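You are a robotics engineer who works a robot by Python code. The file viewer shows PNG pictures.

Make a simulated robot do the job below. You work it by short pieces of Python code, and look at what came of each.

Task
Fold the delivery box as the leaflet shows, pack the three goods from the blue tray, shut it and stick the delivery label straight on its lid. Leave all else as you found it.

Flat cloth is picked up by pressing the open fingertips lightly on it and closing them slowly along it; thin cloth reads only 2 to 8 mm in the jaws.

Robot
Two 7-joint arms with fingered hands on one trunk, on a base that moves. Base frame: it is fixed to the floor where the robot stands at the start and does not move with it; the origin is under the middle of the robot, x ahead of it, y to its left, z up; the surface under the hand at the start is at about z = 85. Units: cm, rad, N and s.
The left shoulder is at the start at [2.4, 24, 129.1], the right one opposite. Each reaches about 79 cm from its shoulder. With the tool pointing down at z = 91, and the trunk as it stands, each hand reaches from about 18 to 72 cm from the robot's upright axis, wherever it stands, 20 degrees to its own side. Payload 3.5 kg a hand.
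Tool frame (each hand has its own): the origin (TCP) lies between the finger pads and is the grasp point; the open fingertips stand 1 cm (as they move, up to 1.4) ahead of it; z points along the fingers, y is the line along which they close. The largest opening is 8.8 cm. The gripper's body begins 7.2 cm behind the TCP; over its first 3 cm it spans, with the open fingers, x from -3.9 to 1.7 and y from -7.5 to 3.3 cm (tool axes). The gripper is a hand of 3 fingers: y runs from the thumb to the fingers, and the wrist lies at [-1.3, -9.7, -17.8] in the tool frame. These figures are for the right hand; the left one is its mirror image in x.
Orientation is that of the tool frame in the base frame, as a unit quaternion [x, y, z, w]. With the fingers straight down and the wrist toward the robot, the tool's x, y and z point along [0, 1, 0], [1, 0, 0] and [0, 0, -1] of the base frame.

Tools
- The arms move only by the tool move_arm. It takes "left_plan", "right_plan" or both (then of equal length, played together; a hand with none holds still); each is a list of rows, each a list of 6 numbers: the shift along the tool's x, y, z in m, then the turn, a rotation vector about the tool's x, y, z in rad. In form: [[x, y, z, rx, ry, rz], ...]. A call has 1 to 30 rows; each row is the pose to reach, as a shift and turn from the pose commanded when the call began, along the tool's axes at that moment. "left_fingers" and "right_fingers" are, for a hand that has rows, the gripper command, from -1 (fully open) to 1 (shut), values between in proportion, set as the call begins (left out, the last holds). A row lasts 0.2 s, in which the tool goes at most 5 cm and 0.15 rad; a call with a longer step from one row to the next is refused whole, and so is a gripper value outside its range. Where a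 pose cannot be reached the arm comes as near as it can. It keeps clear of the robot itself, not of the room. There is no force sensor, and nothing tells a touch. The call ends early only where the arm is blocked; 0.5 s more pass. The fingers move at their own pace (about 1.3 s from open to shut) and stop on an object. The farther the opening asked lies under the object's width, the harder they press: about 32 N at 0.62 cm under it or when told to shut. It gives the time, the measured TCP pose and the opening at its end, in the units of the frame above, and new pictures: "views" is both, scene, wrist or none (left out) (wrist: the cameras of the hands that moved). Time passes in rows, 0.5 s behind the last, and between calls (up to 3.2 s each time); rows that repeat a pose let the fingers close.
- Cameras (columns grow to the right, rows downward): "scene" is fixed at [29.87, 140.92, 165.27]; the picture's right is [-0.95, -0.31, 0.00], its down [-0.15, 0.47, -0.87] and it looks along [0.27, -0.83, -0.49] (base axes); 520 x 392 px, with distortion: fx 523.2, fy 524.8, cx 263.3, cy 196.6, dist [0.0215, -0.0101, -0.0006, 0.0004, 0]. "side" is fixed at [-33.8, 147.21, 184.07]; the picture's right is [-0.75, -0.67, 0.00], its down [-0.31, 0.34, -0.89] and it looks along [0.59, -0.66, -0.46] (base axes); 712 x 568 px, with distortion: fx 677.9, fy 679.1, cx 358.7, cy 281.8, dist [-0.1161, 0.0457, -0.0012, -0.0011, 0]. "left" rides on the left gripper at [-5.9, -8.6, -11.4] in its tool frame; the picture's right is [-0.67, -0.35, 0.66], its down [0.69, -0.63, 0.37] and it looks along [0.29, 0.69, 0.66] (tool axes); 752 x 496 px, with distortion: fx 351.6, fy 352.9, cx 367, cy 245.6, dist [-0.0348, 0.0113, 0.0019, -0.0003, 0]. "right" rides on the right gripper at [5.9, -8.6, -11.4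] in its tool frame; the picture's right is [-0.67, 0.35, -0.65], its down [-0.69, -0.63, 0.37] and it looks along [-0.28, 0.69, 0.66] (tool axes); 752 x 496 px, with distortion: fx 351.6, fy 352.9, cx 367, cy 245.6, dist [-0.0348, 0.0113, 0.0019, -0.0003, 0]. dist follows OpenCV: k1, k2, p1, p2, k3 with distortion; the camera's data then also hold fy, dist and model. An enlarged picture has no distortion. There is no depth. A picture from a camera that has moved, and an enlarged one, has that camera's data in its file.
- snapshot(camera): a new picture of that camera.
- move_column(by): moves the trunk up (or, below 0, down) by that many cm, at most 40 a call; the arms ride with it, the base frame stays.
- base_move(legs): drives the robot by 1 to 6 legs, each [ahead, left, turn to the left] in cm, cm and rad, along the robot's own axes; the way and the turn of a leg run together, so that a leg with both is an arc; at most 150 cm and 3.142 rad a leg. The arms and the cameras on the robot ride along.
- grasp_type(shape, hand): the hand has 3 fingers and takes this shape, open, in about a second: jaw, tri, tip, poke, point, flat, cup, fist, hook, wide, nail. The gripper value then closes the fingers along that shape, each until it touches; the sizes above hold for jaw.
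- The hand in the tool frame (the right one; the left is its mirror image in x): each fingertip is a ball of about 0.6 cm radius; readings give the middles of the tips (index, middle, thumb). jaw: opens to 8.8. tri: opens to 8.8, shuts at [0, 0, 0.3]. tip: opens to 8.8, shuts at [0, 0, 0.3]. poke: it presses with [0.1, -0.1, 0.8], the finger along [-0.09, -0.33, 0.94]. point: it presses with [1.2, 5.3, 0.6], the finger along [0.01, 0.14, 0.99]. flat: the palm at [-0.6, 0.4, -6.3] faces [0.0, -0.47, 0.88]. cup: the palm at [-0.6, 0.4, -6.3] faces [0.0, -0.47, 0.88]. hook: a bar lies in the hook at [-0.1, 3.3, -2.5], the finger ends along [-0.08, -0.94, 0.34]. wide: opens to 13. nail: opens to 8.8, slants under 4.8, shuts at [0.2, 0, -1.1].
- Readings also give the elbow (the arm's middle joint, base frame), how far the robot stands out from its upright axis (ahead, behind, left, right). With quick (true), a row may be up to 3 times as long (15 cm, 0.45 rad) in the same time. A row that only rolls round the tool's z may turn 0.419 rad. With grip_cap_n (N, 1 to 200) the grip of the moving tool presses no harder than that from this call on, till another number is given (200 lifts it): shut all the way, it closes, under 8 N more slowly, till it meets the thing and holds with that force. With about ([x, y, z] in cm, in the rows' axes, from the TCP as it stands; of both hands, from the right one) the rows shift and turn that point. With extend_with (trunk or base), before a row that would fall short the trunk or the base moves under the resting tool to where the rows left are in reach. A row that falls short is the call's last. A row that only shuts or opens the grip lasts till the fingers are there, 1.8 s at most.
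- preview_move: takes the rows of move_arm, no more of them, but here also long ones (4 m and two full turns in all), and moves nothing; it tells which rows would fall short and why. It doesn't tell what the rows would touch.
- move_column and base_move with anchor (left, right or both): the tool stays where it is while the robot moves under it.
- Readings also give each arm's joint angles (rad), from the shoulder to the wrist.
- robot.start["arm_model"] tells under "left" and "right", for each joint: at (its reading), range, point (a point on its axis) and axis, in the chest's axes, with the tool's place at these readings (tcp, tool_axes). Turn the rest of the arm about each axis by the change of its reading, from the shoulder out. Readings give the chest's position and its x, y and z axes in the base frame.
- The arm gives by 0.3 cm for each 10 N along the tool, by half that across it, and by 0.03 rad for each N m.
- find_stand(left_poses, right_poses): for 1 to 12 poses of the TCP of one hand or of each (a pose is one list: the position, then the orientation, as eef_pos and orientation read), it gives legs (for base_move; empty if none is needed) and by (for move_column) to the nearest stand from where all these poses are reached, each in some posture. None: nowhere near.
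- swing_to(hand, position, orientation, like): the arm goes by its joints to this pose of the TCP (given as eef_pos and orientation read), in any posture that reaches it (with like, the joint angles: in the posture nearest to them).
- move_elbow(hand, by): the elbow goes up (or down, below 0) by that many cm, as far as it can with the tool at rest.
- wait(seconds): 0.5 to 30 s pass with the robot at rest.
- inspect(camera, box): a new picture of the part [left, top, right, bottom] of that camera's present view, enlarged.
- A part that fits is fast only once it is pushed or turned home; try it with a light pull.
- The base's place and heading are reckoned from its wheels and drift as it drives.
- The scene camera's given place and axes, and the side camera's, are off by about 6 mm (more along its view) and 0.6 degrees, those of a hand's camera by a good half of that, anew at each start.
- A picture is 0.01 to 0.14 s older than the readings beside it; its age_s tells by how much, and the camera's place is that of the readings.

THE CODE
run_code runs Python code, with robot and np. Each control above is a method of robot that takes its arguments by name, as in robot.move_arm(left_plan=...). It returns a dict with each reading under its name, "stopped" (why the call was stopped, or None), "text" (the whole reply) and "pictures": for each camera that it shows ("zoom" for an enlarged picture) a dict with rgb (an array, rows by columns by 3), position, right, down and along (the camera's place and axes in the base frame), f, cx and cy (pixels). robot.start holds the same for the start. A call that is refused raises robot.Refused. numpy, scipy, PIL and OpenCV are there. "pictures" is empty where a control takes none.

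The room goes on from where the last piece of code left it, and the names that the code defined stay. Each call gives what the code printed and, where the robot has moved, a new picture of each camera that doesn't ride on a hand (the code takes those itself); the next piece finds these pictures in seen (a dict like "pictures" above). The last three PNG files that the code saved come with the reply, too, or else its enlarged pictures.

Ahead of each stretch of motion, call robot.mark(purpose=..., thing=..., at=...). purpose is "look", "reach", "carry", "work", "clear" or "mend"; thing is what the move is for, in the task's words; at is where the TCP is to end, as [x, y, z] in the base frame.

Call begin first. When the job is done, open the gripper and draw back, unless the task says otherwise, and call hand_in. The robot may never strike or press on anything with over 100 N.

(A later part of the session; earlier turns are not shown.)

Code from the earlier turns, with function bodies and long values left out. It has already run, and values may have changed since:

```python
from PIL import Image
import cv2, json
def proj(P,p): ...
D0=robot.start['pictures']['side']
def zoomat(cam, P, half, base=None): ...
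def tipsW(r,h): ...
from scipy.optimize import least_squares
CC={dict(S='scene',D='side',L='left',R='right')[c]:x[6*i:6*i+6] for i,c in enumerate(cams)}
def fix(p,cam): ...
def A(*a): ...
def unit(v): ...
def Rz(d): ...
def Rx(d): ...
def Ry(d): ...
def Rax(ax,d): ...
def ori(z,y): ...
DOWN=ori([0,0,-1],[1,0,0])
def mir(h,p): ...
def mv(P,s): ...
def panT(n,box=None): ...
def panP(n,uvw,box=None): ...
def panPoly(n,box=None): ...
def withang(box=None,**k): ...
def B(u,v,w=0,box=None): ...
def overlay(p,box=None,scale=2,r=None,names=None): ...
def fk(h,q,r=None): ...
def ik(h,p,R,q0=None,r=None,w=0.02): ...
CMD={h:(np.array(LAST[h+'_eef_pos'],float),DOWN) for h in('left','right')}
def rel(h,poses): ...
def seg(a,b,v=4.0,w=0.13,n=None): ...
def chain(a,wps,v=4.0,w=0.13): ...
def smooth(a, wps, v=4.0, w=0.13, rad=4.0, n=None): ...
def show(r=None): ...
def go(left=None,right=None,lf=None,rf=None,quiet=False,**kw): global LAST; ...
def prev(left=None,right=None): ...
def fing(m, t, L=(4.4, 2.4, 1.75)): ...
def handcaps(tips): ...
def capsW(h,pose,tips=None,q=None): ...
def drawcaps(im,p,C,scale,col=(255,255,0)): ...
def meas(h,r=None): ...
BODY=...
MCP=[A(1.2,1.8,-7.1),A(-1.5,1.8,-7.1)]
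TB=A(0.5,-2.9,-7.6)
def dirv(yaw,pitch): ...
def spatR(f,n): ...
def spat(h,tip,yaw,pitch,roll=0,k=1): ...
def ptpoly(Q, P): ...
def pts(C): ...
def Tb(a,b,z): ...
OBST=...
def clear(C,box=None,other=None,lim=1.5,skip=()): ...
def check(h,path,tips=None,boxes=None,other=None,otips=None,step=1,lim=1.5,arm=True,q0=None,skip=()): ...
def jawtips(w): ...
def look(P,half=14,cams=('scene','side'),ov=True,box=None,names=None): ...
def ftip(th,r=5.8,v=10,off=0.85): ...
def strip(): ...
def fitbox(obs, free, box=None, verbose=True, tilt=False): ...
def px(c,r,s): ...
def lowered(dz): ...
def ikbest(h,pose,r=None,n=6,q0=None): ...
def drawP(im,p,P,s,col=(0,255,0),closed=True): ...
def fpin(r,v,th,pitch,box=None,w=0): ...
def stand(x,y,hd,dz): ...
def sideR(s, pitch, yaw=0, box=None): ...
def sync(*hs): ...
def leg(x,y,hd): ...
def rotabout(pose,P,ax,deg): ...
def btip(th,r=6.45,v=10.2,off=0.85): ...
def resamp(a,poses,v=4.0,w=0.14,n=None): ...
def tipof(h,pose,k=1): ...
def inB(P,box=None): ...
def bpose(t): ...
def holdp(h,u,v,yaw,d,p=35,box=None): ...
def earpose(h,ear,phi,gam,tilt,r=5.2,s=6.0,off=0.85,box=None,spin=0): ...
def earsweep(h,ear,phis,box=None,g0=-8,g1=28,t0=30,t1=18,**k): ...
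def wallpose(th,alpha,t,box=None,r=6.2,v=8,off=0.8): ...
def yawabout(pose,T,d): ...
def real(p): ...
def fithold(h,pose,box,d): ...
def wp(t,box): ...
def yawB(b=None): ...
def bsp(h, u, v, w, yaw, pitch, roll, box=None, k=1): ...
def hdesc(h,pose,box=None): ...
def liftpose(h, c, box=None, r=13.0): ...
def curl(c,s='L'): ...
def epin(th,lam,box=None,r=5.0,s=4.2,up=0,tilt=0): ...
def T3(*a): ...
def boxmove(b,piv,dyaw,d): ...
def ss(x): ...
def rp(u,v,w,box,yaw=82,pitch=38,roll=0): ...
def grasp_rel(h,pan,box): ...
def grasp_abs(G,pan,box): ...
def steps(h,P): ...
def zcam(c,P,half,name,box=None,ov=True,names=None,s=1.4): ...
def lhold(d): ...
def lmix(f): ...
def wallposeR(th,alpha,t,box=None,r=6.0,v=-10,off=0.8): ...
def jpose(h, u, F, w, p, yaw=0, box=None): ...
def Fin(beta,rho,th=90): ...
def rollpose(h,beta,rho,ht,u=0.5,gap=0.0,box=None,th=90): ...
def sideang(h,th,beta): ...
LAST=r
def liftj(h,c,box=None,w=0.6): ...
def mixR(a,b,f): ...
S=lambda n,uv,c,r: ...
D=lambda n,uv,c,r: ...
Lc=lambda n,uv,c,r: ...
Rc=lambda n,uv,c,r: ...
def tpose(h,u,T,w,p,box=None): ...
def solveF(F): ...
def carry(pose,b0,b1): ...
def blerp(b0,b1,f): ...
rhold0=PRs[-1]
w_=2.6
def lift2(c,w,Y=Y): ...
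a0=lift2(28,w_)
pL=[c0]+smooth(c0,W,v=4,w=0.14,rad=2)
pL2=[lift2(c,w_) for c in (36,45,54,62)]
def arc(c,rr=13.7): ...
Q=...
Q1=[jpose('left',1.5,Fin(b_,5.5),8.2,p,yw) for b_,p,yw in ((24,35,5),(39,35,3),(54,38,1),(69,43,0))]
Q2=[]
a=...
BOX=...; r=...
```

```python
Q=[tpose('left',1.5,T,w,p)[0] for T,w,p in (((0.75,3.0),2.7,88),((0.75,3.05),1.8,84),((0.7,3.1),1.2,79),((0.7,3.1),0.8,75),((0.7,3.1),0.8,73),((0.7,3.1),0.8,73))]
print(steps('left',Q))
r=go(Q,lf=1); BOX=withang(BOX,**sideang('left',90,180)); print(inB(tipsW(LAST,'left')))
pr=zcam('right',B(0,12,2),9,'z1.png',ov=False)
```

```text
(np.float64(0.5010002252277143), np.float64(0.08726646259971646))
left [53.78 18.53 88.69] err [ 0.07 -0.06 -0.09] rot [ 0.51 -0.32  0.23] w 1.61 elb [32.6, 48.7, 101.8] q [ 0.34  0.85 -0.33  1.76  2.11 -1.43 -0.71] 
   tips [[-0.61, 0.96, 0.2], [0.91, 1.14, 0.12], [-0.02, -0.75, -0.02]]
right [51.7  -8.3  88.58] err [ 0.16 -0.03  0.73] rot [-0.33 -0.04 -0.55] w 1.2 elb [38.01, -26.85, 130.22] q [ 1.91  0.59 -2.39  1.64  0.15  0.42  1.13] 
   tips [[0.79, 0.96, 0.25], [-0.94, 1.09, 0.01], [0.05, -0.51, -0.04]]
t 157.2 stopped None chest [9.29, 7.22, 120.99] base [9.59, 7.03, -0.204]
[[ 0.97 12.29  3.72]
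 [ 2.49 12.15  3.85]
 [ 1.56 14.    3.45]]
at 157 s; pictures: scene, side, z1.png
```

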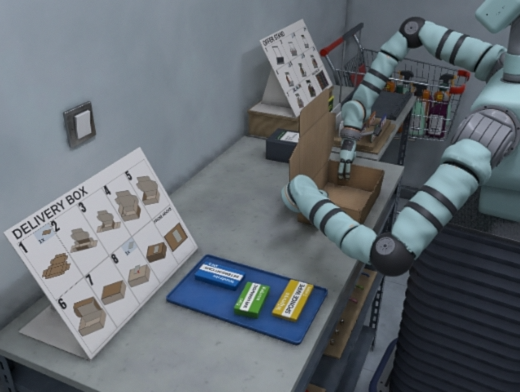

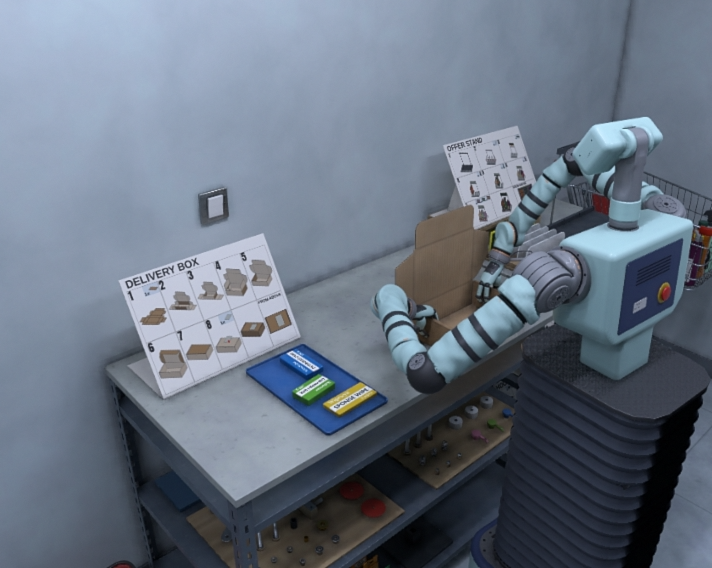

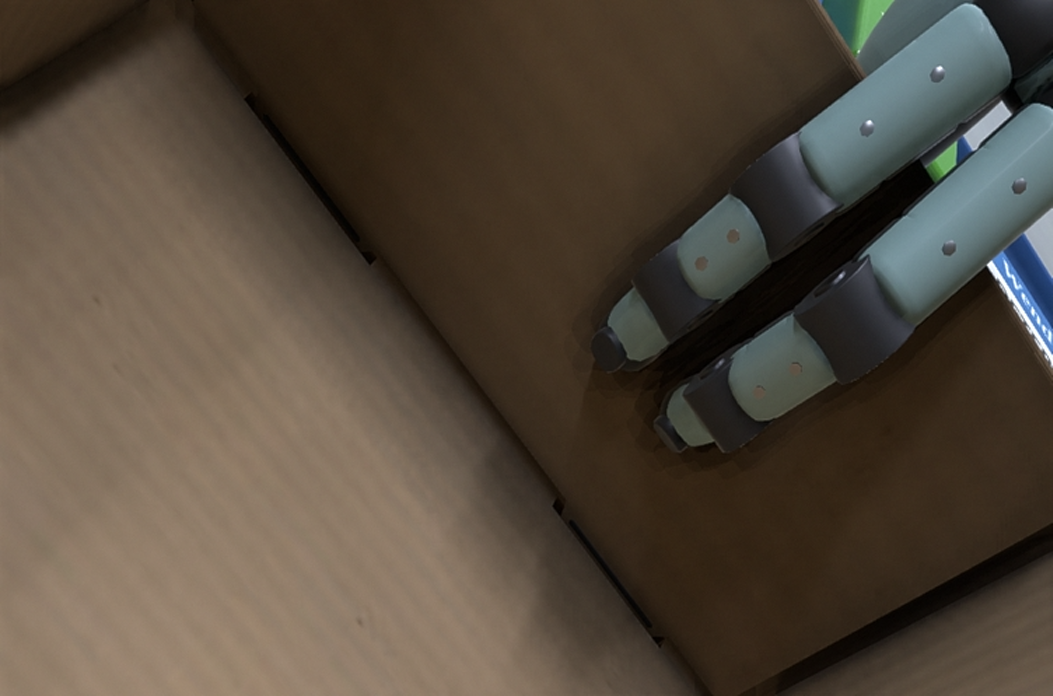

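```python
def zz(cam,box,name,s=2):
    p=fix(robot.inspect(camera=cam,box=box)['pictures']['zoom'],cam); Image.fromarray(cv2.resize(p['rgb'],None,fx=s,fy=s,interpolation=cv2.INTER_CUBIC)).save(name); return p
zz('scene',[55,165,185,263],'z1.png'); zz('side',[150,300,300,385],'z2.png',1.5); zz('scene',[60,230,200,335],'z3.png')
```

```text
at 157 s; pictures: z1.png, z2.png, z3.png
```

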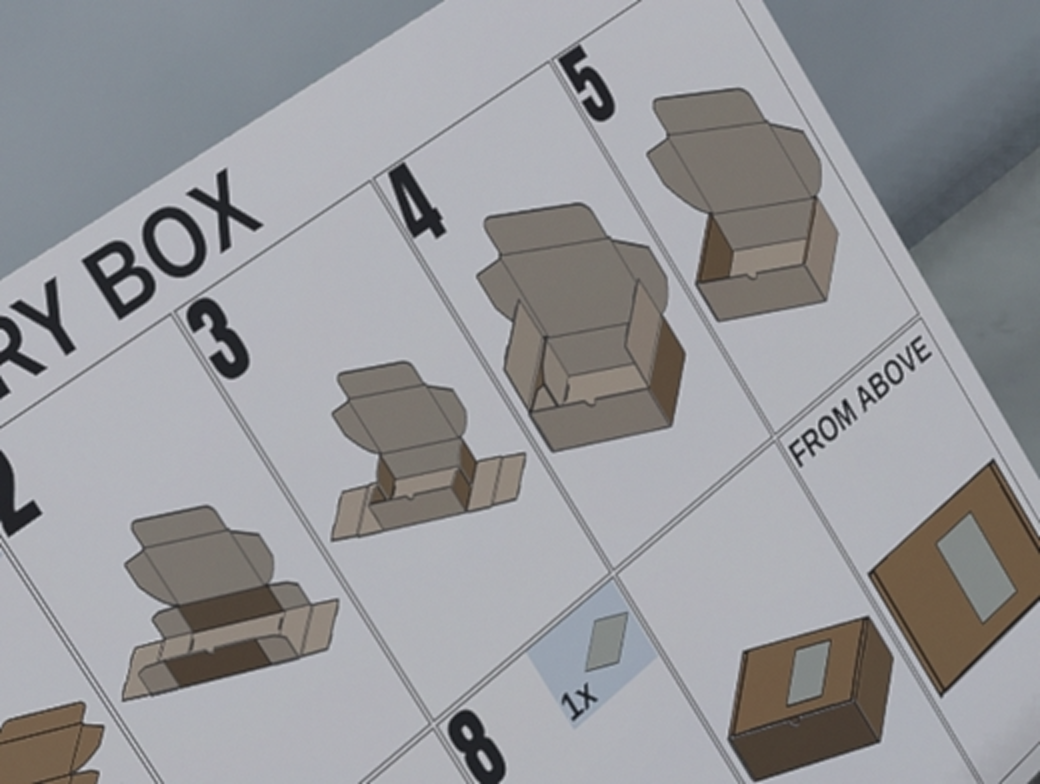

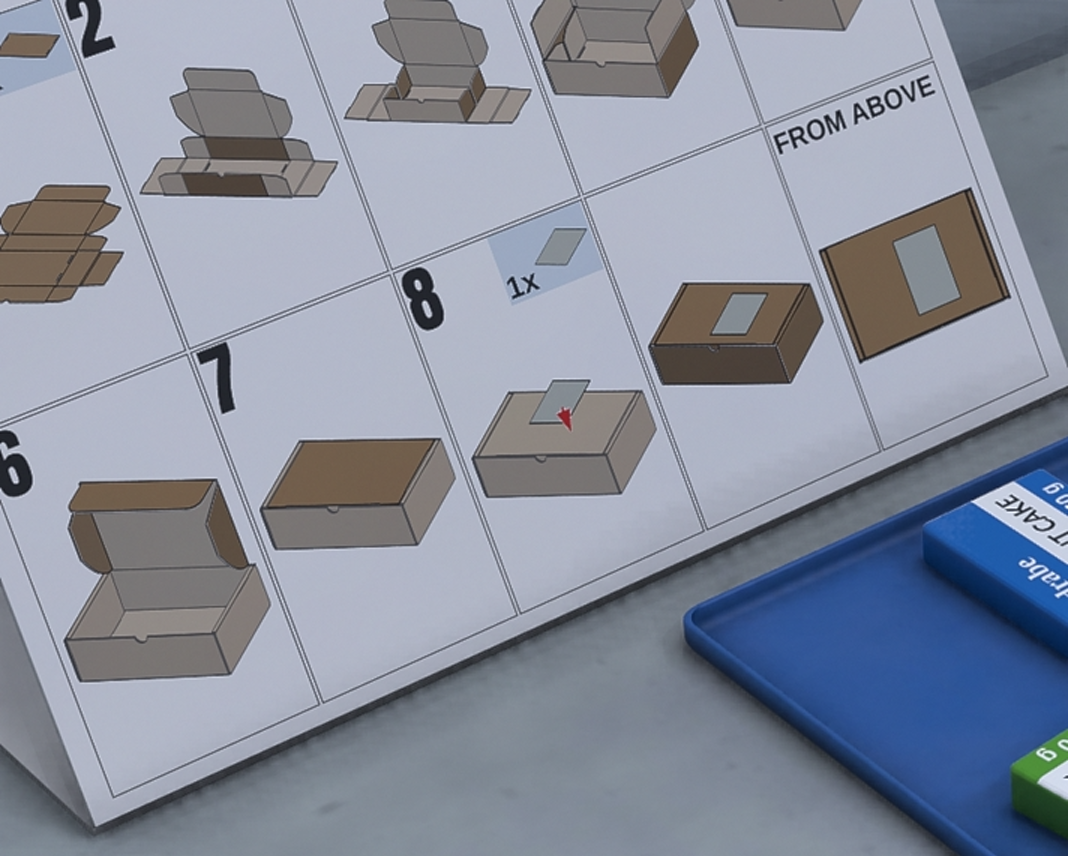

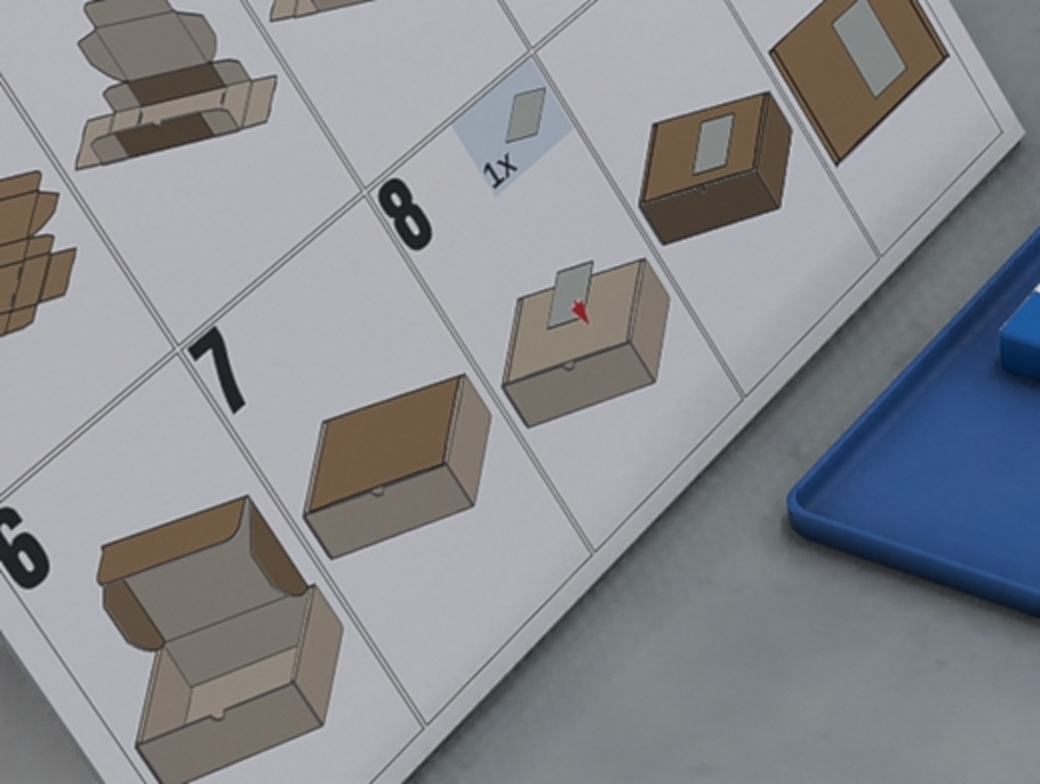

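```python
ps=look(A(62,51,87),half=14,cams=('scene','side'),ov=False)
```

```text
at 157 s; pictures: z1.png, z2.png
```

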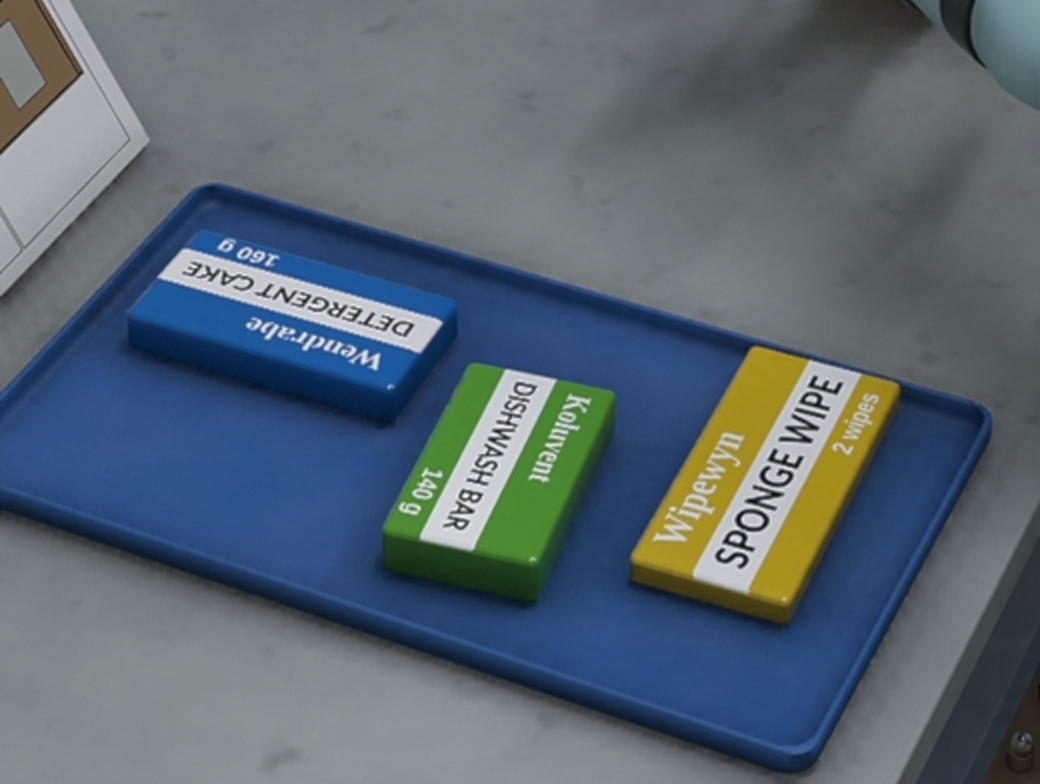

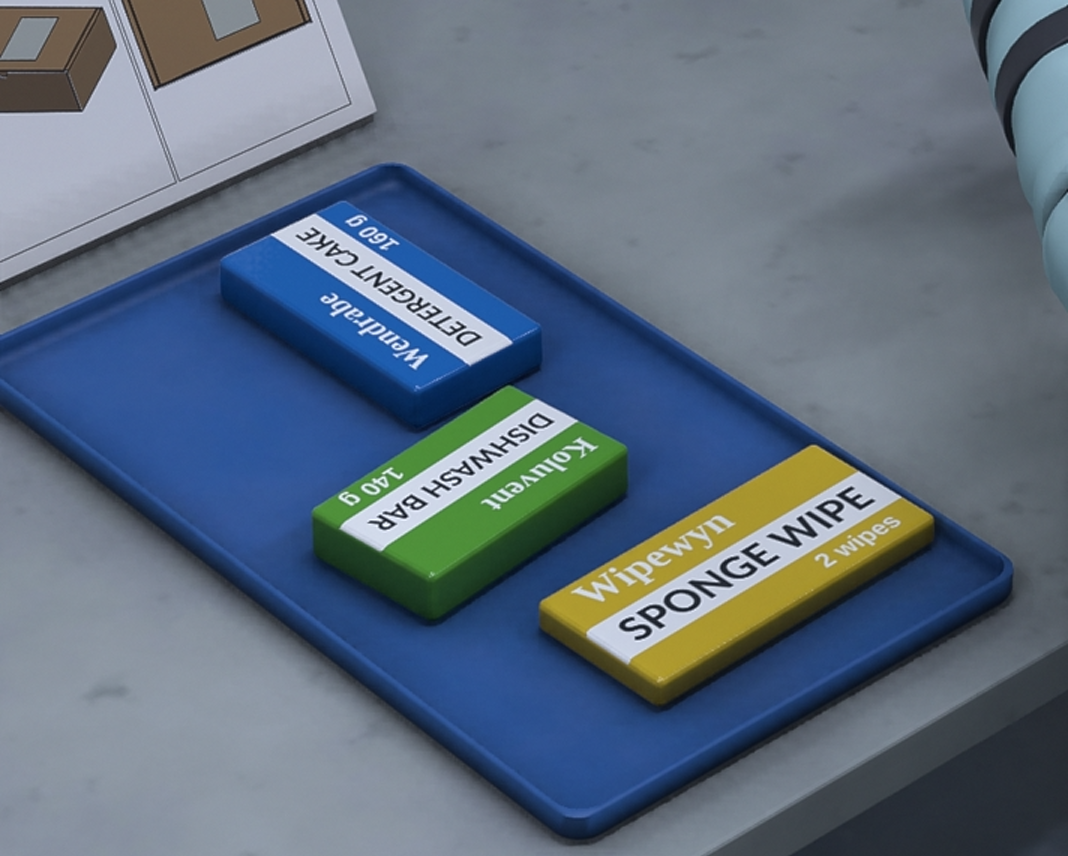

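```python
sc,sd=ps['scene'],ps['side']
def fitgood(top_s,top_d,bot_s,bot_d):
    X=np.array([T3((*a,2,sc),(*b,1.5,sd))[0] for a,b in zip(top_s,top_d)]); c=X.mean(0); e1=(X[1]-X[0]+X[2]-X[3])/2; e2=(X[3]-X[0]+X[2]-X[1])/2
    sg=np.sign(np.cross(e1,e2)[2]); K=[(-1,-1),(1,-1),(1,1),(-1,1)]
    def P(x,i,z): return A(x[0],x[1],z)+Rz(x[2]).apply([K[i][0]*x[3]/2,sg*K[i][1]*x[4]/2,0])
    def res(x):
        r=[]
        for i in range(4): r+=list(proj(P(x,i,x[5]),sc)[0]-px(*top_s[i],2))+list(proj(P(x,i,x[5]),sd)[0]-px(*top_d[i],1.5))
        for i,p in bot_s.items(): r+=list(proj(P(x,i,x[6]),sc)[0]-px(*p,2))
        for i,p in bot_d.items(): r+=list(proj(P(x,i,x[6]),sd)[0]-px(*p,1.5))
        return r
    s=least_squares(res,[c[0],c[1],np.degrees(np.arctan2(e1[1],e1[0])),np.linalg.norm(e1),np.linalg.norm(e2),c[2],85.3]); print(s.x.round(2),'rms px',np.sqrt(np.mean(s.fun**2)).round(2)); return s.x
GD={}
GD['cake']=fitgood([(203,230),(458,299),(393,392),(126,310)],[(345,200),(543,330),(419,393),(219,261)],{2:(393,423),3:(127,341),1:(457,330)},{2:(419,430),3:(221,298),1:(542,367)})
GD['bar']=fitgood([(470,362),(616,390),(539,563),(382,531)],[(509,385),(629,449),(434,577),(311,510)],{2:(538,602),3:(384,570)},{2:(434,622),3:(314,555),1:(628,494)})
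GD['sponge']=fitgood([(752,346),(901,381),(792,602),(629,561)],[(812,444),(936,515),(661,682),(538,605)],{2:(790,623),3:(630,583)},{2:(660,707),3:(539,630),1:(935,539)})
for a,b_ in (((210,184),(390,164)),((990,410),(1010,565)),((808,752),(577,820))): print(T3((*a,2,sc),(*b_,1.5,sd)))
print(CC)
```

```text
[ 71.54  48.95 174.83  10.91   5.57  86.88  85.37] rms px 1.13
[  61.26   54.75 -178.82    5.48    9.23   87.19   85.39] rms px 0.62
[ 52.58  51.28 176.7    5.64  12.38  86.39  85.43] rms px 0.73
(array([77.76, 42.41, 86.49]), [0.05055712227803888, 0.0505571222780223])
(array([46.01, 45.55, 86.24]), [0.01094242095510832, 0.01094242095511722])
(array([47.88, 63.7 , 86.11]), [0.04624686468592499, 0.04624686468591058])
{'scene': array([-0.49, -0.14,  0.38,  0.  ,  0.  ,  0.01]), 'side': array([ 0.36,  0.14, -0.03, -0.  , -0.01,  0.  ]), 'left': array([-0.12,  0.01,  0.3 ,  0.  ,  0.  , -0.  ]), 'right': array([ 0.06,  0.07, -0.16,  0.  , -0.  ,  0.  ])}
at 157 s; pictures: none, as the robot has not moved
```

```python
import inspect as _i
look(B(0,0,8),26,cams=('scene','side'),ov=False)
```

```text
at 157 s; pictures: z1.png, z2.png
```

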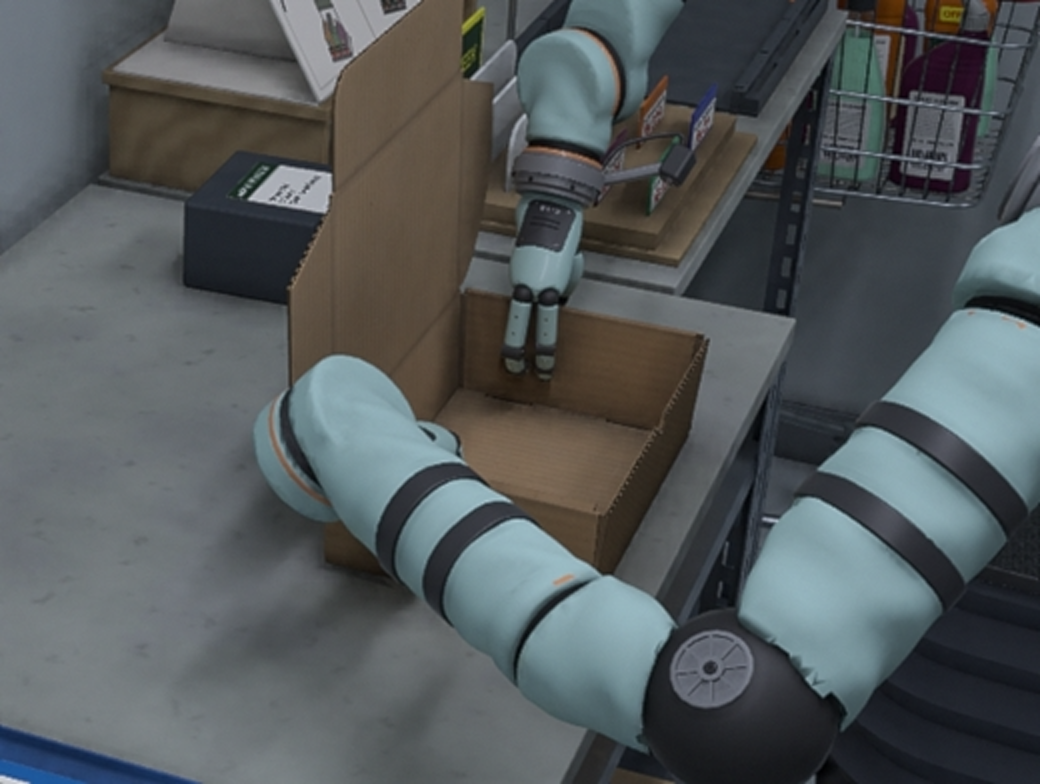

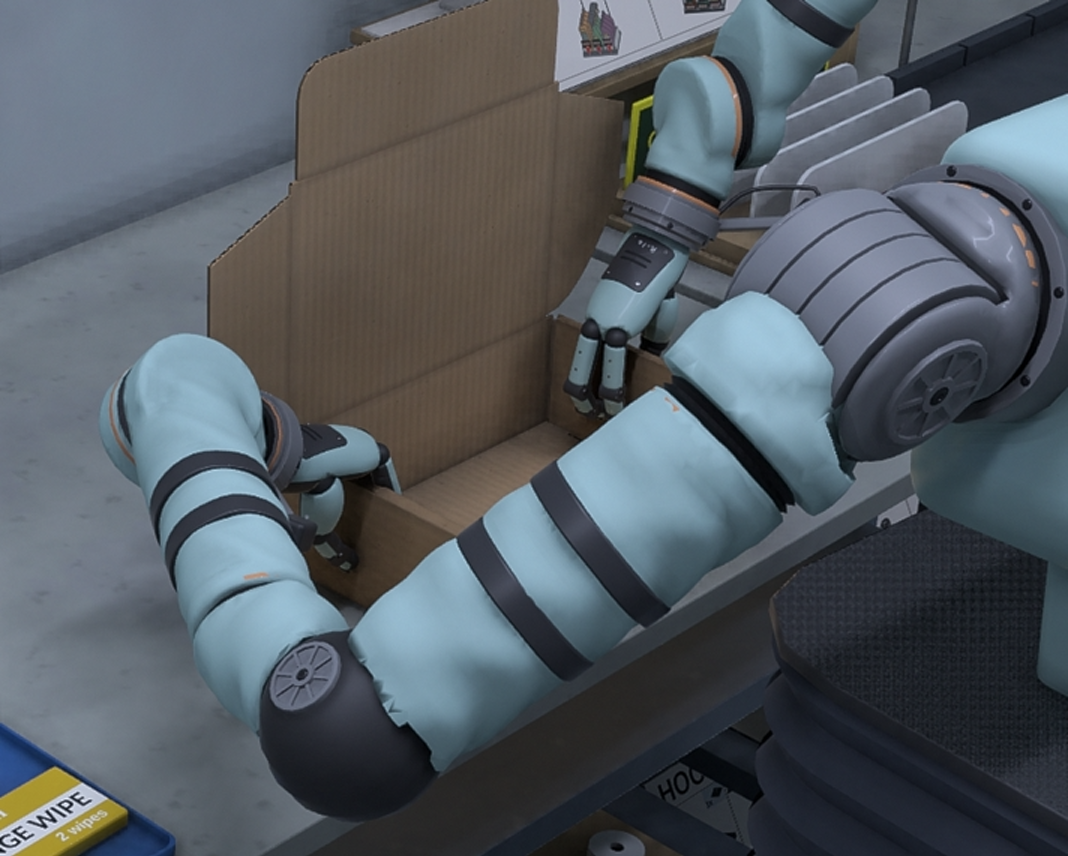

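```python
o=look(A(90,58,98),22,cams=('side',),ov=False)
p=zcam('right',B(0,12.8,2),12,'z2.png',ov=False)
p=zcam('left',B(0,-12.8,2),25,'z3.png',ov=False)
print(BODY,MCP,TB)
```

```text
[([-1.3, -9.7, -17.8], [-1.3, -9.7, -17.8], 5.0), ([-1.3, -8.0, -15.5], [-1.3, -6.2, -13.1], 3.8), ([-1.3, -4.3, -10.4], [-1.5, 1.0, -7.5], 1.3), ([0.5, -4.3, -10.4], [1.0, 1.0, -7.4], 1.3), ([-1.3, -5.4, -12.0], [-1.3, -5.0, -11.4], 2.9), ([5.6, -8.8, -12.0], [5.6, -8.8, -12.0], 2.2), ([2, -7.5, -13], [5.6, -8.8, -12.0], 1.3)] [array([ 1.2,  1.8, -7.1]), array([-1.5,  1.8, -7.1])] [ 0.5 -2.9 -7.6]
at 157 s; pictures: z1.png, z2.png, z3.png
```

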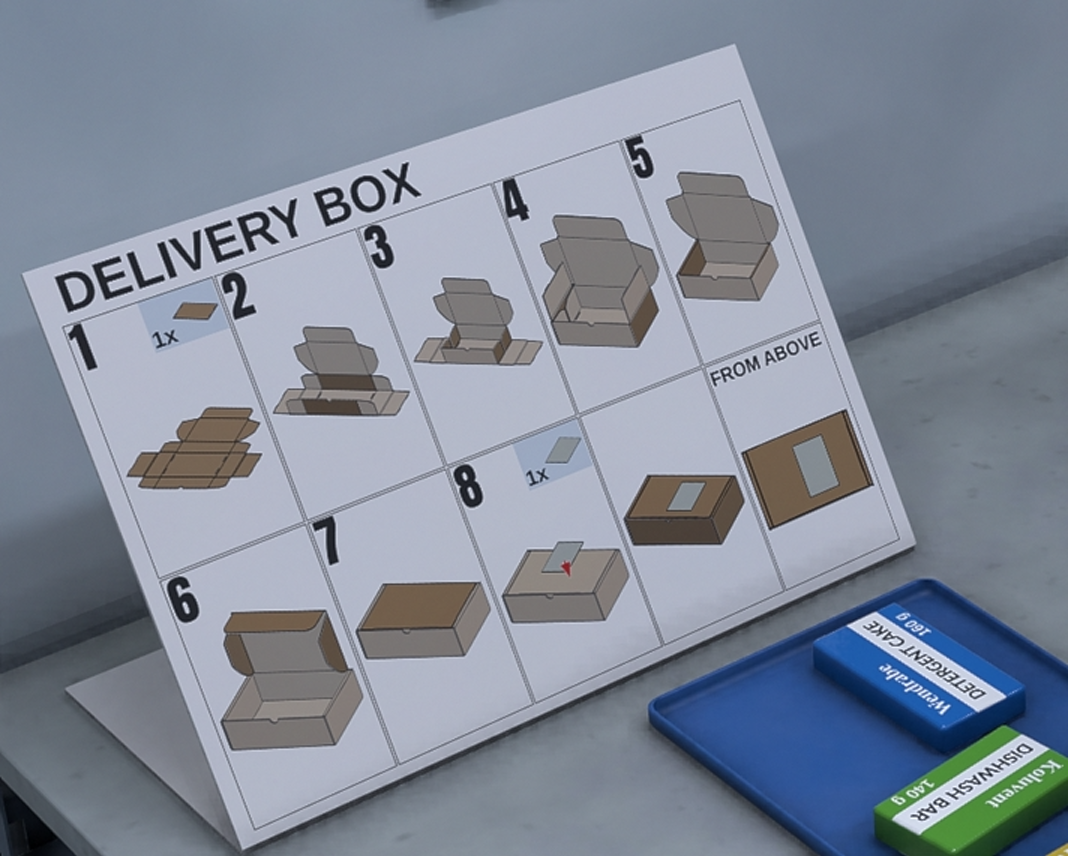

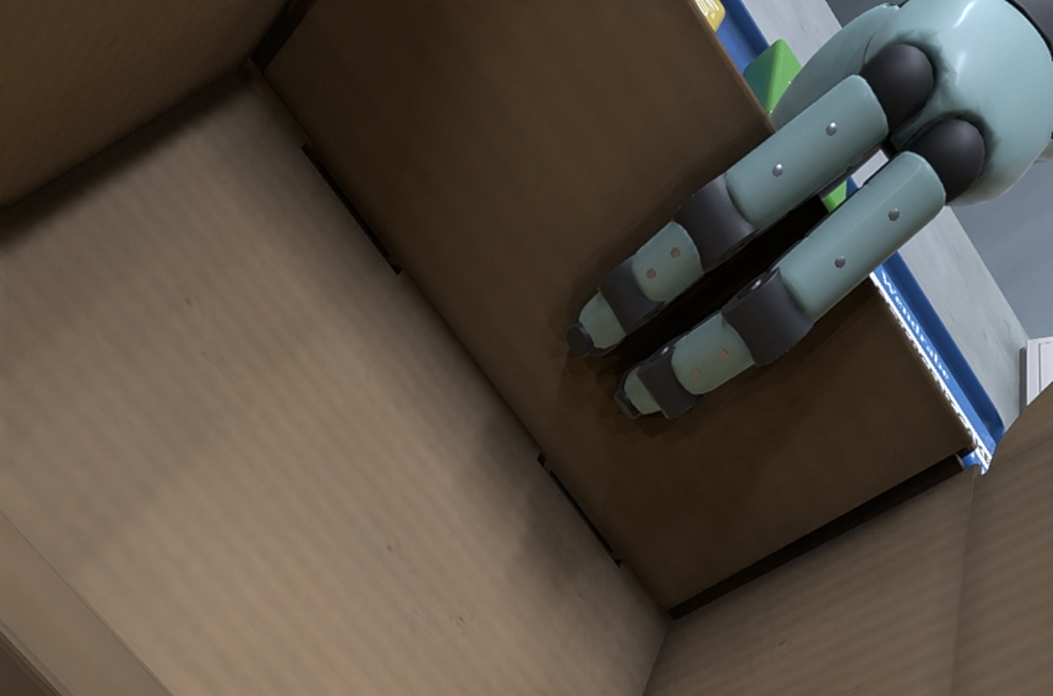

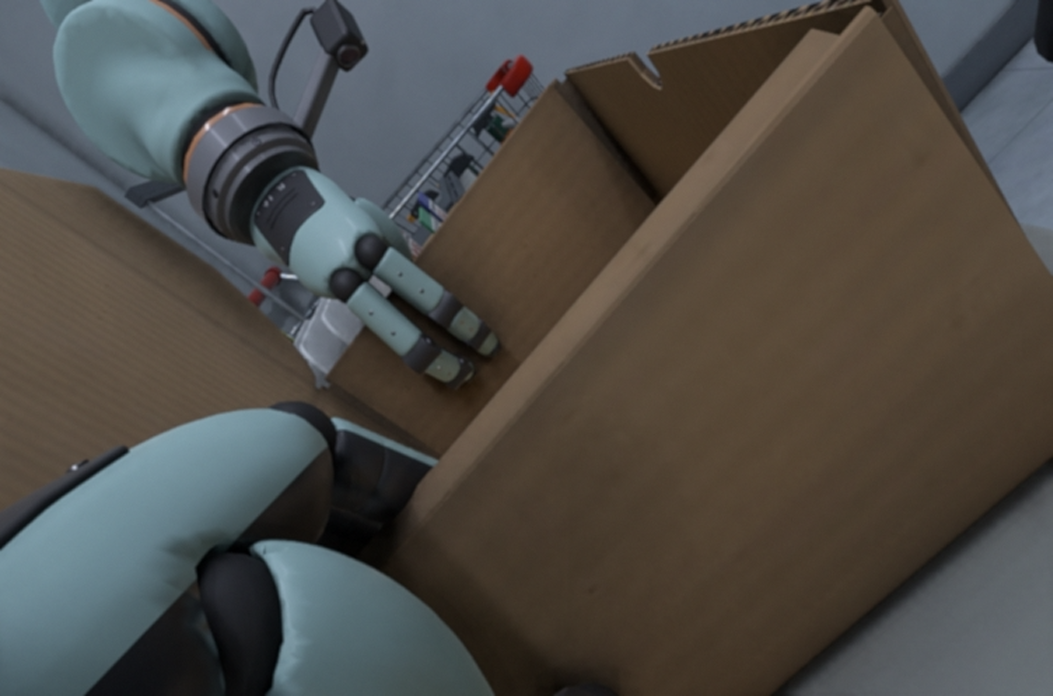

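```python
print(LAST['text'][-1500:])
def gpose(P,yaw,lean=0,roll=0):
    # tool down, closing axis at yaw (deg, 0 = +x); lean: turn about the closing axis; roll: about tool x
    return np.array(P,float),Rz(yaw)*DOWN*Ry(lean)*Rx(roll)
for nm,P,yaw,lean in [('cake',A(71.5,48.95,86.3),-95.2,0),('cake',A(71.5,48.95,86.3),-95.2,15),('cake',A(71.5,48.95,86.3),-95.2,-15),('cake',A(71.5,48.95,86.3),-95.2,-25),('cake',A(71.5,48.95,86.3),84.8,0),('bar',A(61.26,54.75,86.5),1.2,0),('sponge',A(52.6,51.3,86.3),-3.3,0),('in1',B(1,-7.2,1),-96,0),('in2',B(1,0,1),-96,0),('in3',B(1,7.3,1),-96,0)]:
    g=gpose(P,yaw,lean); e,q,el=ikbest('left',g); print(nm,yaw,lean,'z',g[1].apply([0,0,1]),e,q,el)
am=robot.start['arm_model']['left']; print(am)
```

```text
t: 157.2
left_eef_pos: [53.78, 18.53, 88.69]
left_orientation: [0.988, -0.051, -0.005, 0.143]
left_width: 1.61
left_shape: jaw
left_fingertips: [[-0.61, 0.96, 0.2], [0.91, 1.14, 0.12], [-0.02, -0.75, -0.02]]
left_joint angles: [0.339, 0.846, -0.326, 1.763, 2.112, -1.426, -0.714]
left_elbow: [32.6, 48.7, 101.8]
right_eef_pos: [51.7, -8.3, 88.58]
right_orientation: [0.058, 0.998, -0.029, -0.001]
right_width: 1.2
right_shape: jaw
right_fingertips: [[0.79, 0.96, 0.25], [-0.94, 1.09, 0.01], [0.05, -0.51, -0.04]]
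right_joint angles: [1.908, 0.595, -2.393, 1.637, 0.155, 0.422, 1.127]
right_elbow: [38.01, -26.85, 130.22]
left joints allow a turn about the tool's z of: [3.491, -2.618]
trunk travel left (down, up): [-28.5, 17.0]
robot x, y, heading: [9.59, 7.03, -0.204]
stands out: [51.4, 26.0, 53.1, 34.0]
chest position: [9.29, 7.22, 120.99]
chest axes: [[0.9765, -0.2003, -0.0791], [0.2009, 0.9796, -0.0011], [0.0777, -0.0148, 0.9969]]
cake -95.2 0 z [ 0.  0. -1.] 3.41 [ 1.05  0.94 -1.16  0.2   2.83 -1.79 -1.59] [ 45.19  43.2  113.29]
cake -95.2 15 z [ 0.26 -0.02 -0.97] 0.9 [ 1.04  0.78  1.52  0.2   0.37 -1.93 -1.81] [ 44.37  44.22 112.61]
cake -95.2 -15 z [-0.26  0.02 -0.97] 6.23 [ 1.09  0.92 -1.24  0.2   2.84 -1.9  -1.38] [ 45.77  42.3  113.67]
cake -95.2 -25 z [-0.42  0.04 -0.91] 8.22 [ 1.11  0.91 -1.26  0.2   2.84 -1.98 -1.24] [ 46.05  41.78 113.78]
cake 84.8 0 z [ 0.  0. -1.] 0.0 [ 0.8   0.94 -0.68  1.04  1.18 -1.94  2.47] [ 41.85  45.81 109.29]
bar 1.2 0 z [ 0.  0. -1.] 0.0 [-0.03  0.88  0.32  1.57  1.22 -1.26  0.36] [ 23.01  53.3  102.06]
sponge -3.3 0 z [ 0.  0. -1.] 0.0 [-0.25  0.64  0.52  1.93  1.22 -1.43  0.31] [15.03 50.09 98.21]
in1 -96 0 z [ 0.  0. -1.] 0.0 [ 0.69  0.37 -0.7   1.65  1.47 -1.52 -0.12] [39.27 32.28 98.7 ]
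in2 -96 0 z [ 0.  0. -1.] 0.0 [ 0.6   0.55 -0.63  1.76  1.59 -1.52 -0.2 ] [38.12 38.35 99.23]
in3 -96 0 z [ 0.  0. -1.] 0.0 [ 0.51  0.72 -0.56  1.82  1.72 -1.5  -0.33] [ 36.34  43.92 100.71]
{'at': [0.36093, -0.06318, -0.35675, 2.24955, 0.82781, -2.5974, 1.38806], 'range': [[-1.15192, 2.96706], [-0.40143, 2.56563], [-2.56563, 2.56563], [0.03491, 2.51327], [-2.86234, 2.86234], [-2.86234, 2.86234], [-3.00197, 3.00197]], 'point': [[3.79, 17.39, 0.1], [4.49, 24.09, 0.22], [7.49, 23.35, -8.27], [16.89, 20.35, -27.12], [23.16, 16.67, -20.87], [31.71, 10.96, -4.37], [35.12, 10.95, -8.68]], 'axis': [[0.0005, -0.9555, -0.2949], [0.935, -0.1042, 0.339], [-0.3317, 0.0815, 0.9399], [-0.4441, -0.8924, -0.0793], [-0.4395, 0.2942, -0.8487], [-0.9779, -0.1575, -0.1375], [-0.6217, 0.0005, 0.7833]], 'slides': [False, False, False, False, False, False, False], 'tcp': [41.84, 9.68, -21.9], 'tool_axes': [[-0.0001, 1.0, -0.0007], [0.9997, 0.0001, 0.0251], [0.0251, -0.0007, -0.9997]]}
at 157 s; pictures: none, as the robot has not moved
```

```python
up=(CMD['left'][0]+A(0,3,14),Rz(-96)*DOWN)
for P,yaw,lean in [(A(71.0,48.95,86.4),-95.2,20),(A(70.5,49,86.4),-95.2,18),(A(70.5,49,86.4),-95.2,25),(A(71.5,48.95,86.4),84.8,-10)]:
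    g=gpose(P,yaw,lean); e,q,el=ikbest('left',g); print(P,yaw,lean,g[1].apply([0,0,1]),e,q,el)
    r=prev(left=chain(CMD['left'],[up,(g[0]+A(-6,0,8),g[1]),g],10,0.4))
for v in(-7.2,0,7.3):
    g=gpose(B(-0.5,v,1.2),84,0); print(v,ikbest('left',g))
```

```text
[71.   48.95 86.4 ] -95.2 20 [ 0.34 -0.03 -0.94] 0.0 [ 0.83  0.93 -0.21  0.35  2.18 -1.77 -1.75] [ 42.46  46.06 110.89]
every row is in reach
left fingertips at the last pose, as now bent (base frame): [[70.0, 48.2, 85.9], [71.8, 48.0, 86.7], [70.9, 49.7, 86.4]]
[70.5 49.  86.4] -95.2 18 [ 0.31 -0.03 -0.95] 0.0 [ 0.84  0.93 -0.22  0.34  2.18 -1.8  -1.72] [ 42.62  45.96 111.08]
every row is in reach
left fingertips at the last pose, as now bent (base frame): [[69.4, 48.3, 86.0], [71.3, 48.0, 86.7], [70.4, 49.8, 86.4]]
[70.5 49.  86.4] -95.2 25 [ 0.42 -0.04 -0.91] 0.0 [ 0.63  0.96 -0.11  0.64  2.18 -1.68 -1.72] [ 38.82  48.74 108.33]
every row is in reach
left fingertips at the last pose, as now bent (base frame): [[69.5, 48.3, 85.8], [71.3, 48.0, 86.8], [70.4, 49.8, 86.4]]
[71.5  48.95 86.4 ] 84.8 -10 [ 0.17 -0.02 -0.98] 0.0 [ 0.56  0.58  0.09  1.22  0.5  -1.96  2.2 ] [ 37.82  41.17 100.3 ]
left hand would fall short: row 10 (row 10: joint 5 at its end (1 is at the shoulder); short by 2.9 cm and 4.712 rad; another posture of the arm reaches the last pose; with extend_with the robot looks for a place from which the rows are in reach)
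left fingertips at the last pose, as now bent (base frame): [[72.7, 49.8, 86.5], [70.7, 50.1, 86.2], [71.6, 48.3, 86.5]]
-7.2 (np.float64(0.0), array([ 1.27,  0.06, -1.34,  1.17,  2.38, -2.84, -1.99]), array([ 44.4 ,  16.92, 109.58]))
0 (np.float64(0.0), array([ 1.22,  0.31, -1.38,  1.48,  2.42, -2.84, -1.92]), array([ 46.9 ,  24.18, 109.67]))
7.3 (np.float64(0.0), array([ 1.15,  0.54, -1.36,  1.71,  2.38, -2.84, -1.93]), array([ 47.32,  31.41, 109.73]))
at 157 s; pictures: scene, side
```

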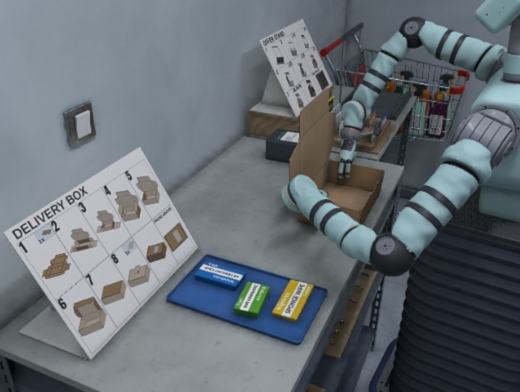

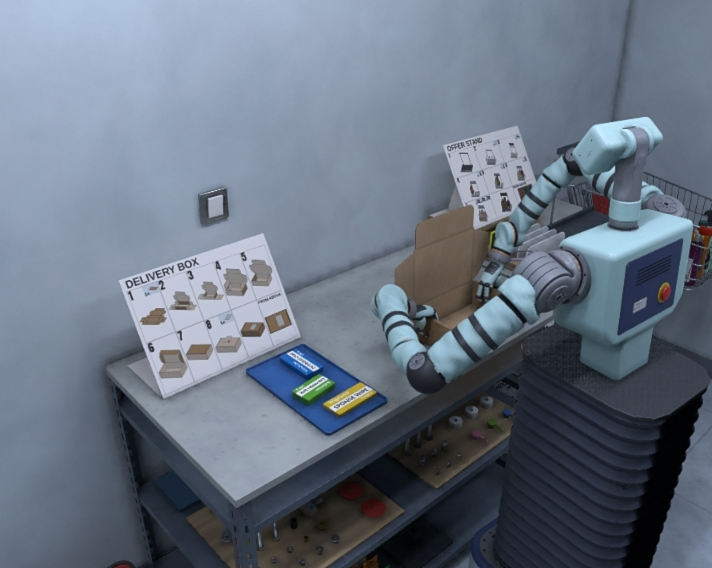

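```python
path=[tpose('left',1.5,(0.6,3.1),0.6,p)[0] for p in(80,87,91)]
print([inB(p[0]).round(2) for p in [CMD['left']]+path],steps('left',path))
robot.mark(purpose='work',thing='delivery box: left side wall tabs',at=list(path[-1][0]))
go(left=path,quiet=True)
p,R=CMD['left']; tgt=(B(1.5,12.9,4.6),BOX['R']*Rz(-90)*DOWN)
robot.mark(purpose='clear',thing='delivery box: left side wall',at=list(tgt[0]))
go(left=seg(CMD['left'],(B(1.5,13.0,3.7),tgt[1]),n=1)+[(B(1.5,13.0,3.9),tgt[1])]+[tgt],lf=1-2*4.5/8.8)
p=zcam('right',B(0,12.8,2),12,'z2.png',ov=False)
p=zcam('left',B(0,12.8,4),25,'z3.png',ov=False)
```

```text
[array([ 1.5 , 13.33,  3.73]), array([ 1.5 , 13.25,  3.6 ]), array([ 1.5, 13.2,  3.5]), array([ 1.5 , 13.17,  3.43])] (np.float64(0.1473561150437014), np.float64(0.12217304763960307))
left [53.73 18.28 89.62] err [ 0.07  0.11 -0.03] rot [ 0.22 -0.13  0.14] w 4.44 elb [36.11, 48.17, 104.75] q [ 0.5   0.92 -0.48  1.88  1.91 -1.51 -0.37] 
   tips [[-0.55, 2.8, 0.46], [0.86, 2.89, 0.3], [0.01, -2.86, 0.3]]
right [51.69 -8.28 88.46] err [ 0.15 -0.01  0.61] rot [-0.45 -0.14 -0.32] w 1.28 elb [38.1, -26.69, 130.09] q [ 1.91  0.59 -2.4   1.64  0.15  0.42  1.13] 
   tips [[0.83, 1.14, 0.21], [-1.02, 1.23, -0.05], [0.0, -0.33, 0.08]]
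t 160.2 stopped None chest [9.4, 7.2, 120.92] base [9.58, 7.03, -0.204]
Traceback (most recent call last):
  File "code141", line 9, in <module>
    p=zcam('left',B(0,12.8,4),25,'z3.png',ov=False)
  File "code94", line 4, in zcam
    p=fix(robot.inspect(camera=c,box=[int(cx-hw),int(cy-hh),int(cx+hw),int(cy+hh)])['pictures']['zoom'],c)
          ~~~~~~~~~~~~~^^^^^^^^^^^^^^^^^^^^^^^^^^^^^^^^^^^^^^^^^^^^^^^^^^^^^^^^^^^^
Refused: -432 is not a number from 0 to 752
at 160 s; pictures: scene, side, z2.png
```

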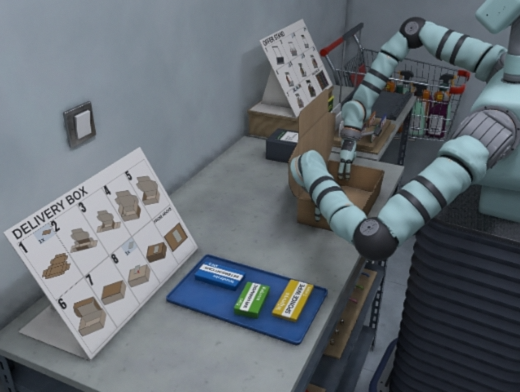

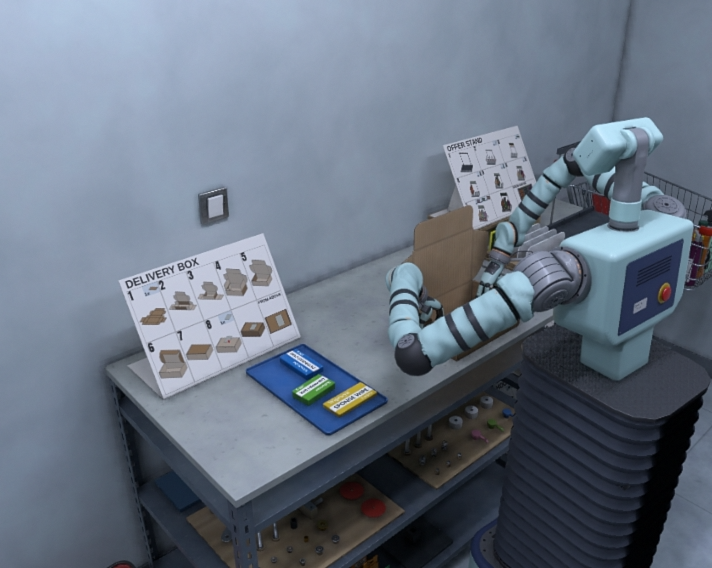

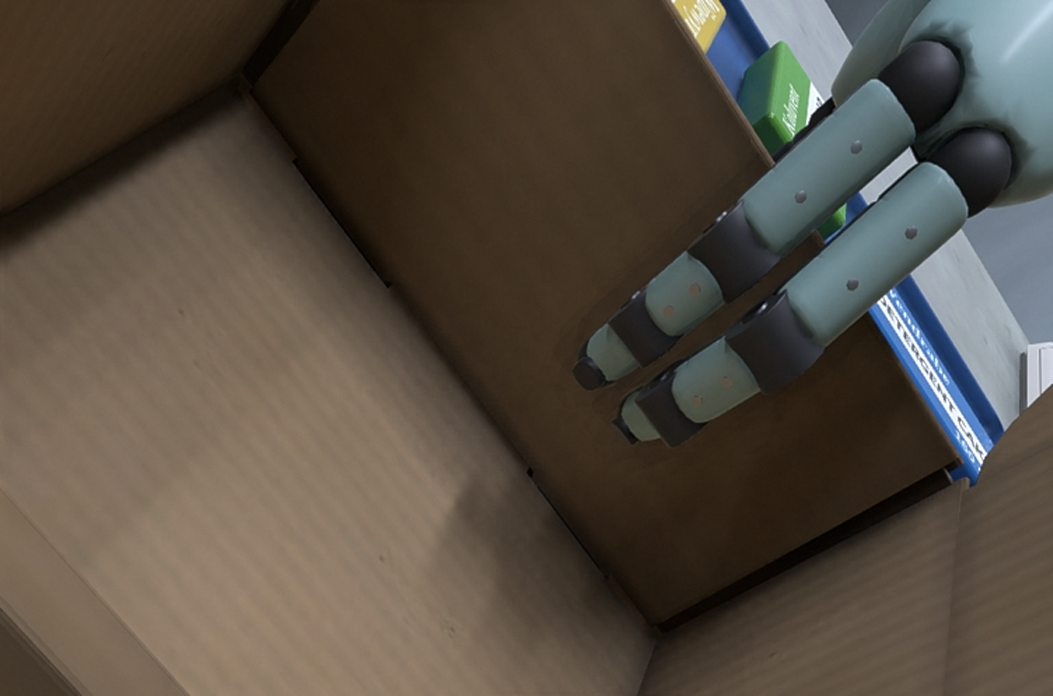

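```python
for k in('sponge','bar'): OBST.pop(k)
def gobst(n):
    x,y,yw,a,b,zt,zb=GD[n]; return (A(x,y,(zt+zb)/2),Rz(yw),A(a/2+.1,b/2+.1,(zt-zb)/2))
for n in GD: OBST[n]=gobst(n)
g_sp=gpose(A(52.6,51.3,86.45),-3.3)
hov=(g_sp[0]+A(0,0,4.5),g_sp[1])
p0=CMD['left']
pl=smooth(p0,[(p0[0]+A(0,0,7.5),p0[1]),gpose(A(52.6,48,97),-8),hov],v=4.6,w=0.14,rad=3.0)
print(len(pl),steps('left',pl)); check('left',pl,jawtips(7.2),step=2); prev(left=pl)
print(inB(CMD['right'][0]),inB(rhold0[0]),inB(meas('right')[0]))
```

```text
15 (np.float64(4.5570855944322455), np.float64(0.13978500645518224))
0 [53.7 18.2 93.9] 
2 [53.6 21.2 97.1] 
4 [53.4 26.3 97.1] 
6 [53.2 31.4 97.1] 
8 [53.  36.5 97.1] 
10 [52.8 41.9 97. ] 
12 [52.6 47.  96.9] 
14 [52.6 51.3 91. ] 
q [-0.43  1.    0.44  2.    1.32 -1.22  0.53]
every row is in reach
left fingertips at the last pose, as now bent (base frame): [[55.3, 50.7, 90.6], [55.5, 52.1, 90.6], [49.7, 51.5, 90.7]]
[  2.2  -13.61   2.8 ] [  2.2  -13.61   3.6 ] [  2.35 -13.61   3.41]
at 160 s; pictures: scene, side
```

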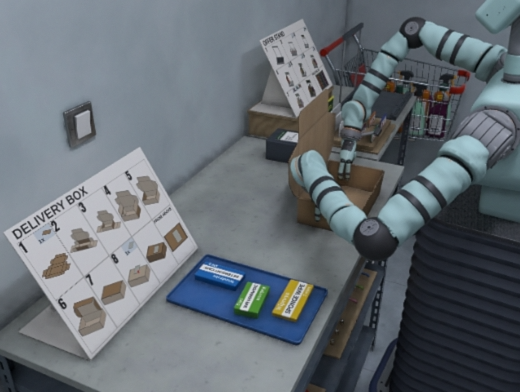

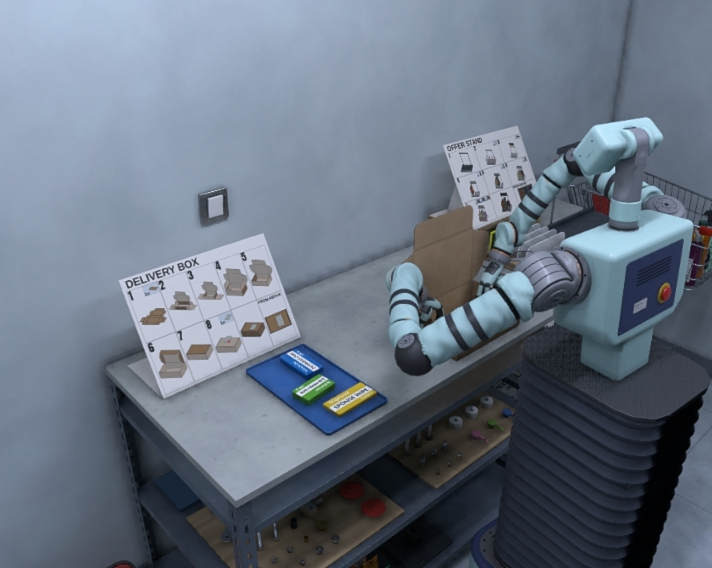

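```python
rt=(B(2.25,-13.3,4.0),BOX['R']*Rz(90)*DOWN)
pr=[(B(2.25,-13.55,3.6),CMD['right'][1])]+seg((B(2.25,-13.55,3.6),CMD['right'][1]),rt,n=3)
print(steps('right',pr))
robot.mark(purpose='reach',thing='sponge wipes in the blue tray',at=list(hov[0]))
go(left=pl,right=pr,lf=1-2*7.2/8.8,rf=1-2*4.5/8.8)
o=look(B(0,-6,4),13,cams=('scene',),ov=True)
lc=fix(robot.snapshot(camera='left')['pictures']['left'],'left')
Image.fromarray(cv2.resize(lc['rgb'],None,fx=1.4,fy=1.4,interpolation=cv2.INTER_CUBIC)).save('z2.png')
o=look(A(56,52,87),11,cams=('side','side','side'),ov=False) if False else None
sd=fix(zoomat('side',A(56,52,88),11,fix(D0,'side')),'side'); Image.fromarray(cv2.resize(sd['rgb'],None,fx=1.5,fy=1.5,interpolation=cv2.INTER_CUBIC)).save('z3.png')
```

```text
(np.float64(0.8026641391990812), np.float64(0.017453292519943302))
left [52.42 51.38 90.95] err [-0.18  0.08  0.  ] rot [-0.01 -0.32 -0.1 ] w 7.35 elb [14.41, 58.48, 110.26] q [-0.5   1.1   0.42  2.    1.31 -1.08  0.56] 
   tips [[-0.49, 4.18, 0.42], [0.87, 4.12, 0.37], [0.01, -4.32, 0.32]]
right [51.68 -7.99 89.16] err [ 0.06 -0.03  0.11] rot [-0.34  0.13 -0.09] w 4.42 elb [37.61, -28.27, 130.27] q [ 1.88  0.64 -2.36  1.64  0.15  0.46  1.09] 
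   tips [[0.46, 2.83, 0.32], [-0.93, 2.84, 0.39], [0.0, -2.9, 0.18]]
t 164.2 stopped None chest [9.24, 7.22, 120.92] base [9.58, 7.03, -0.204]
at 164 s; pictures: scene, side, z1.png, z2.png, z3.png
```

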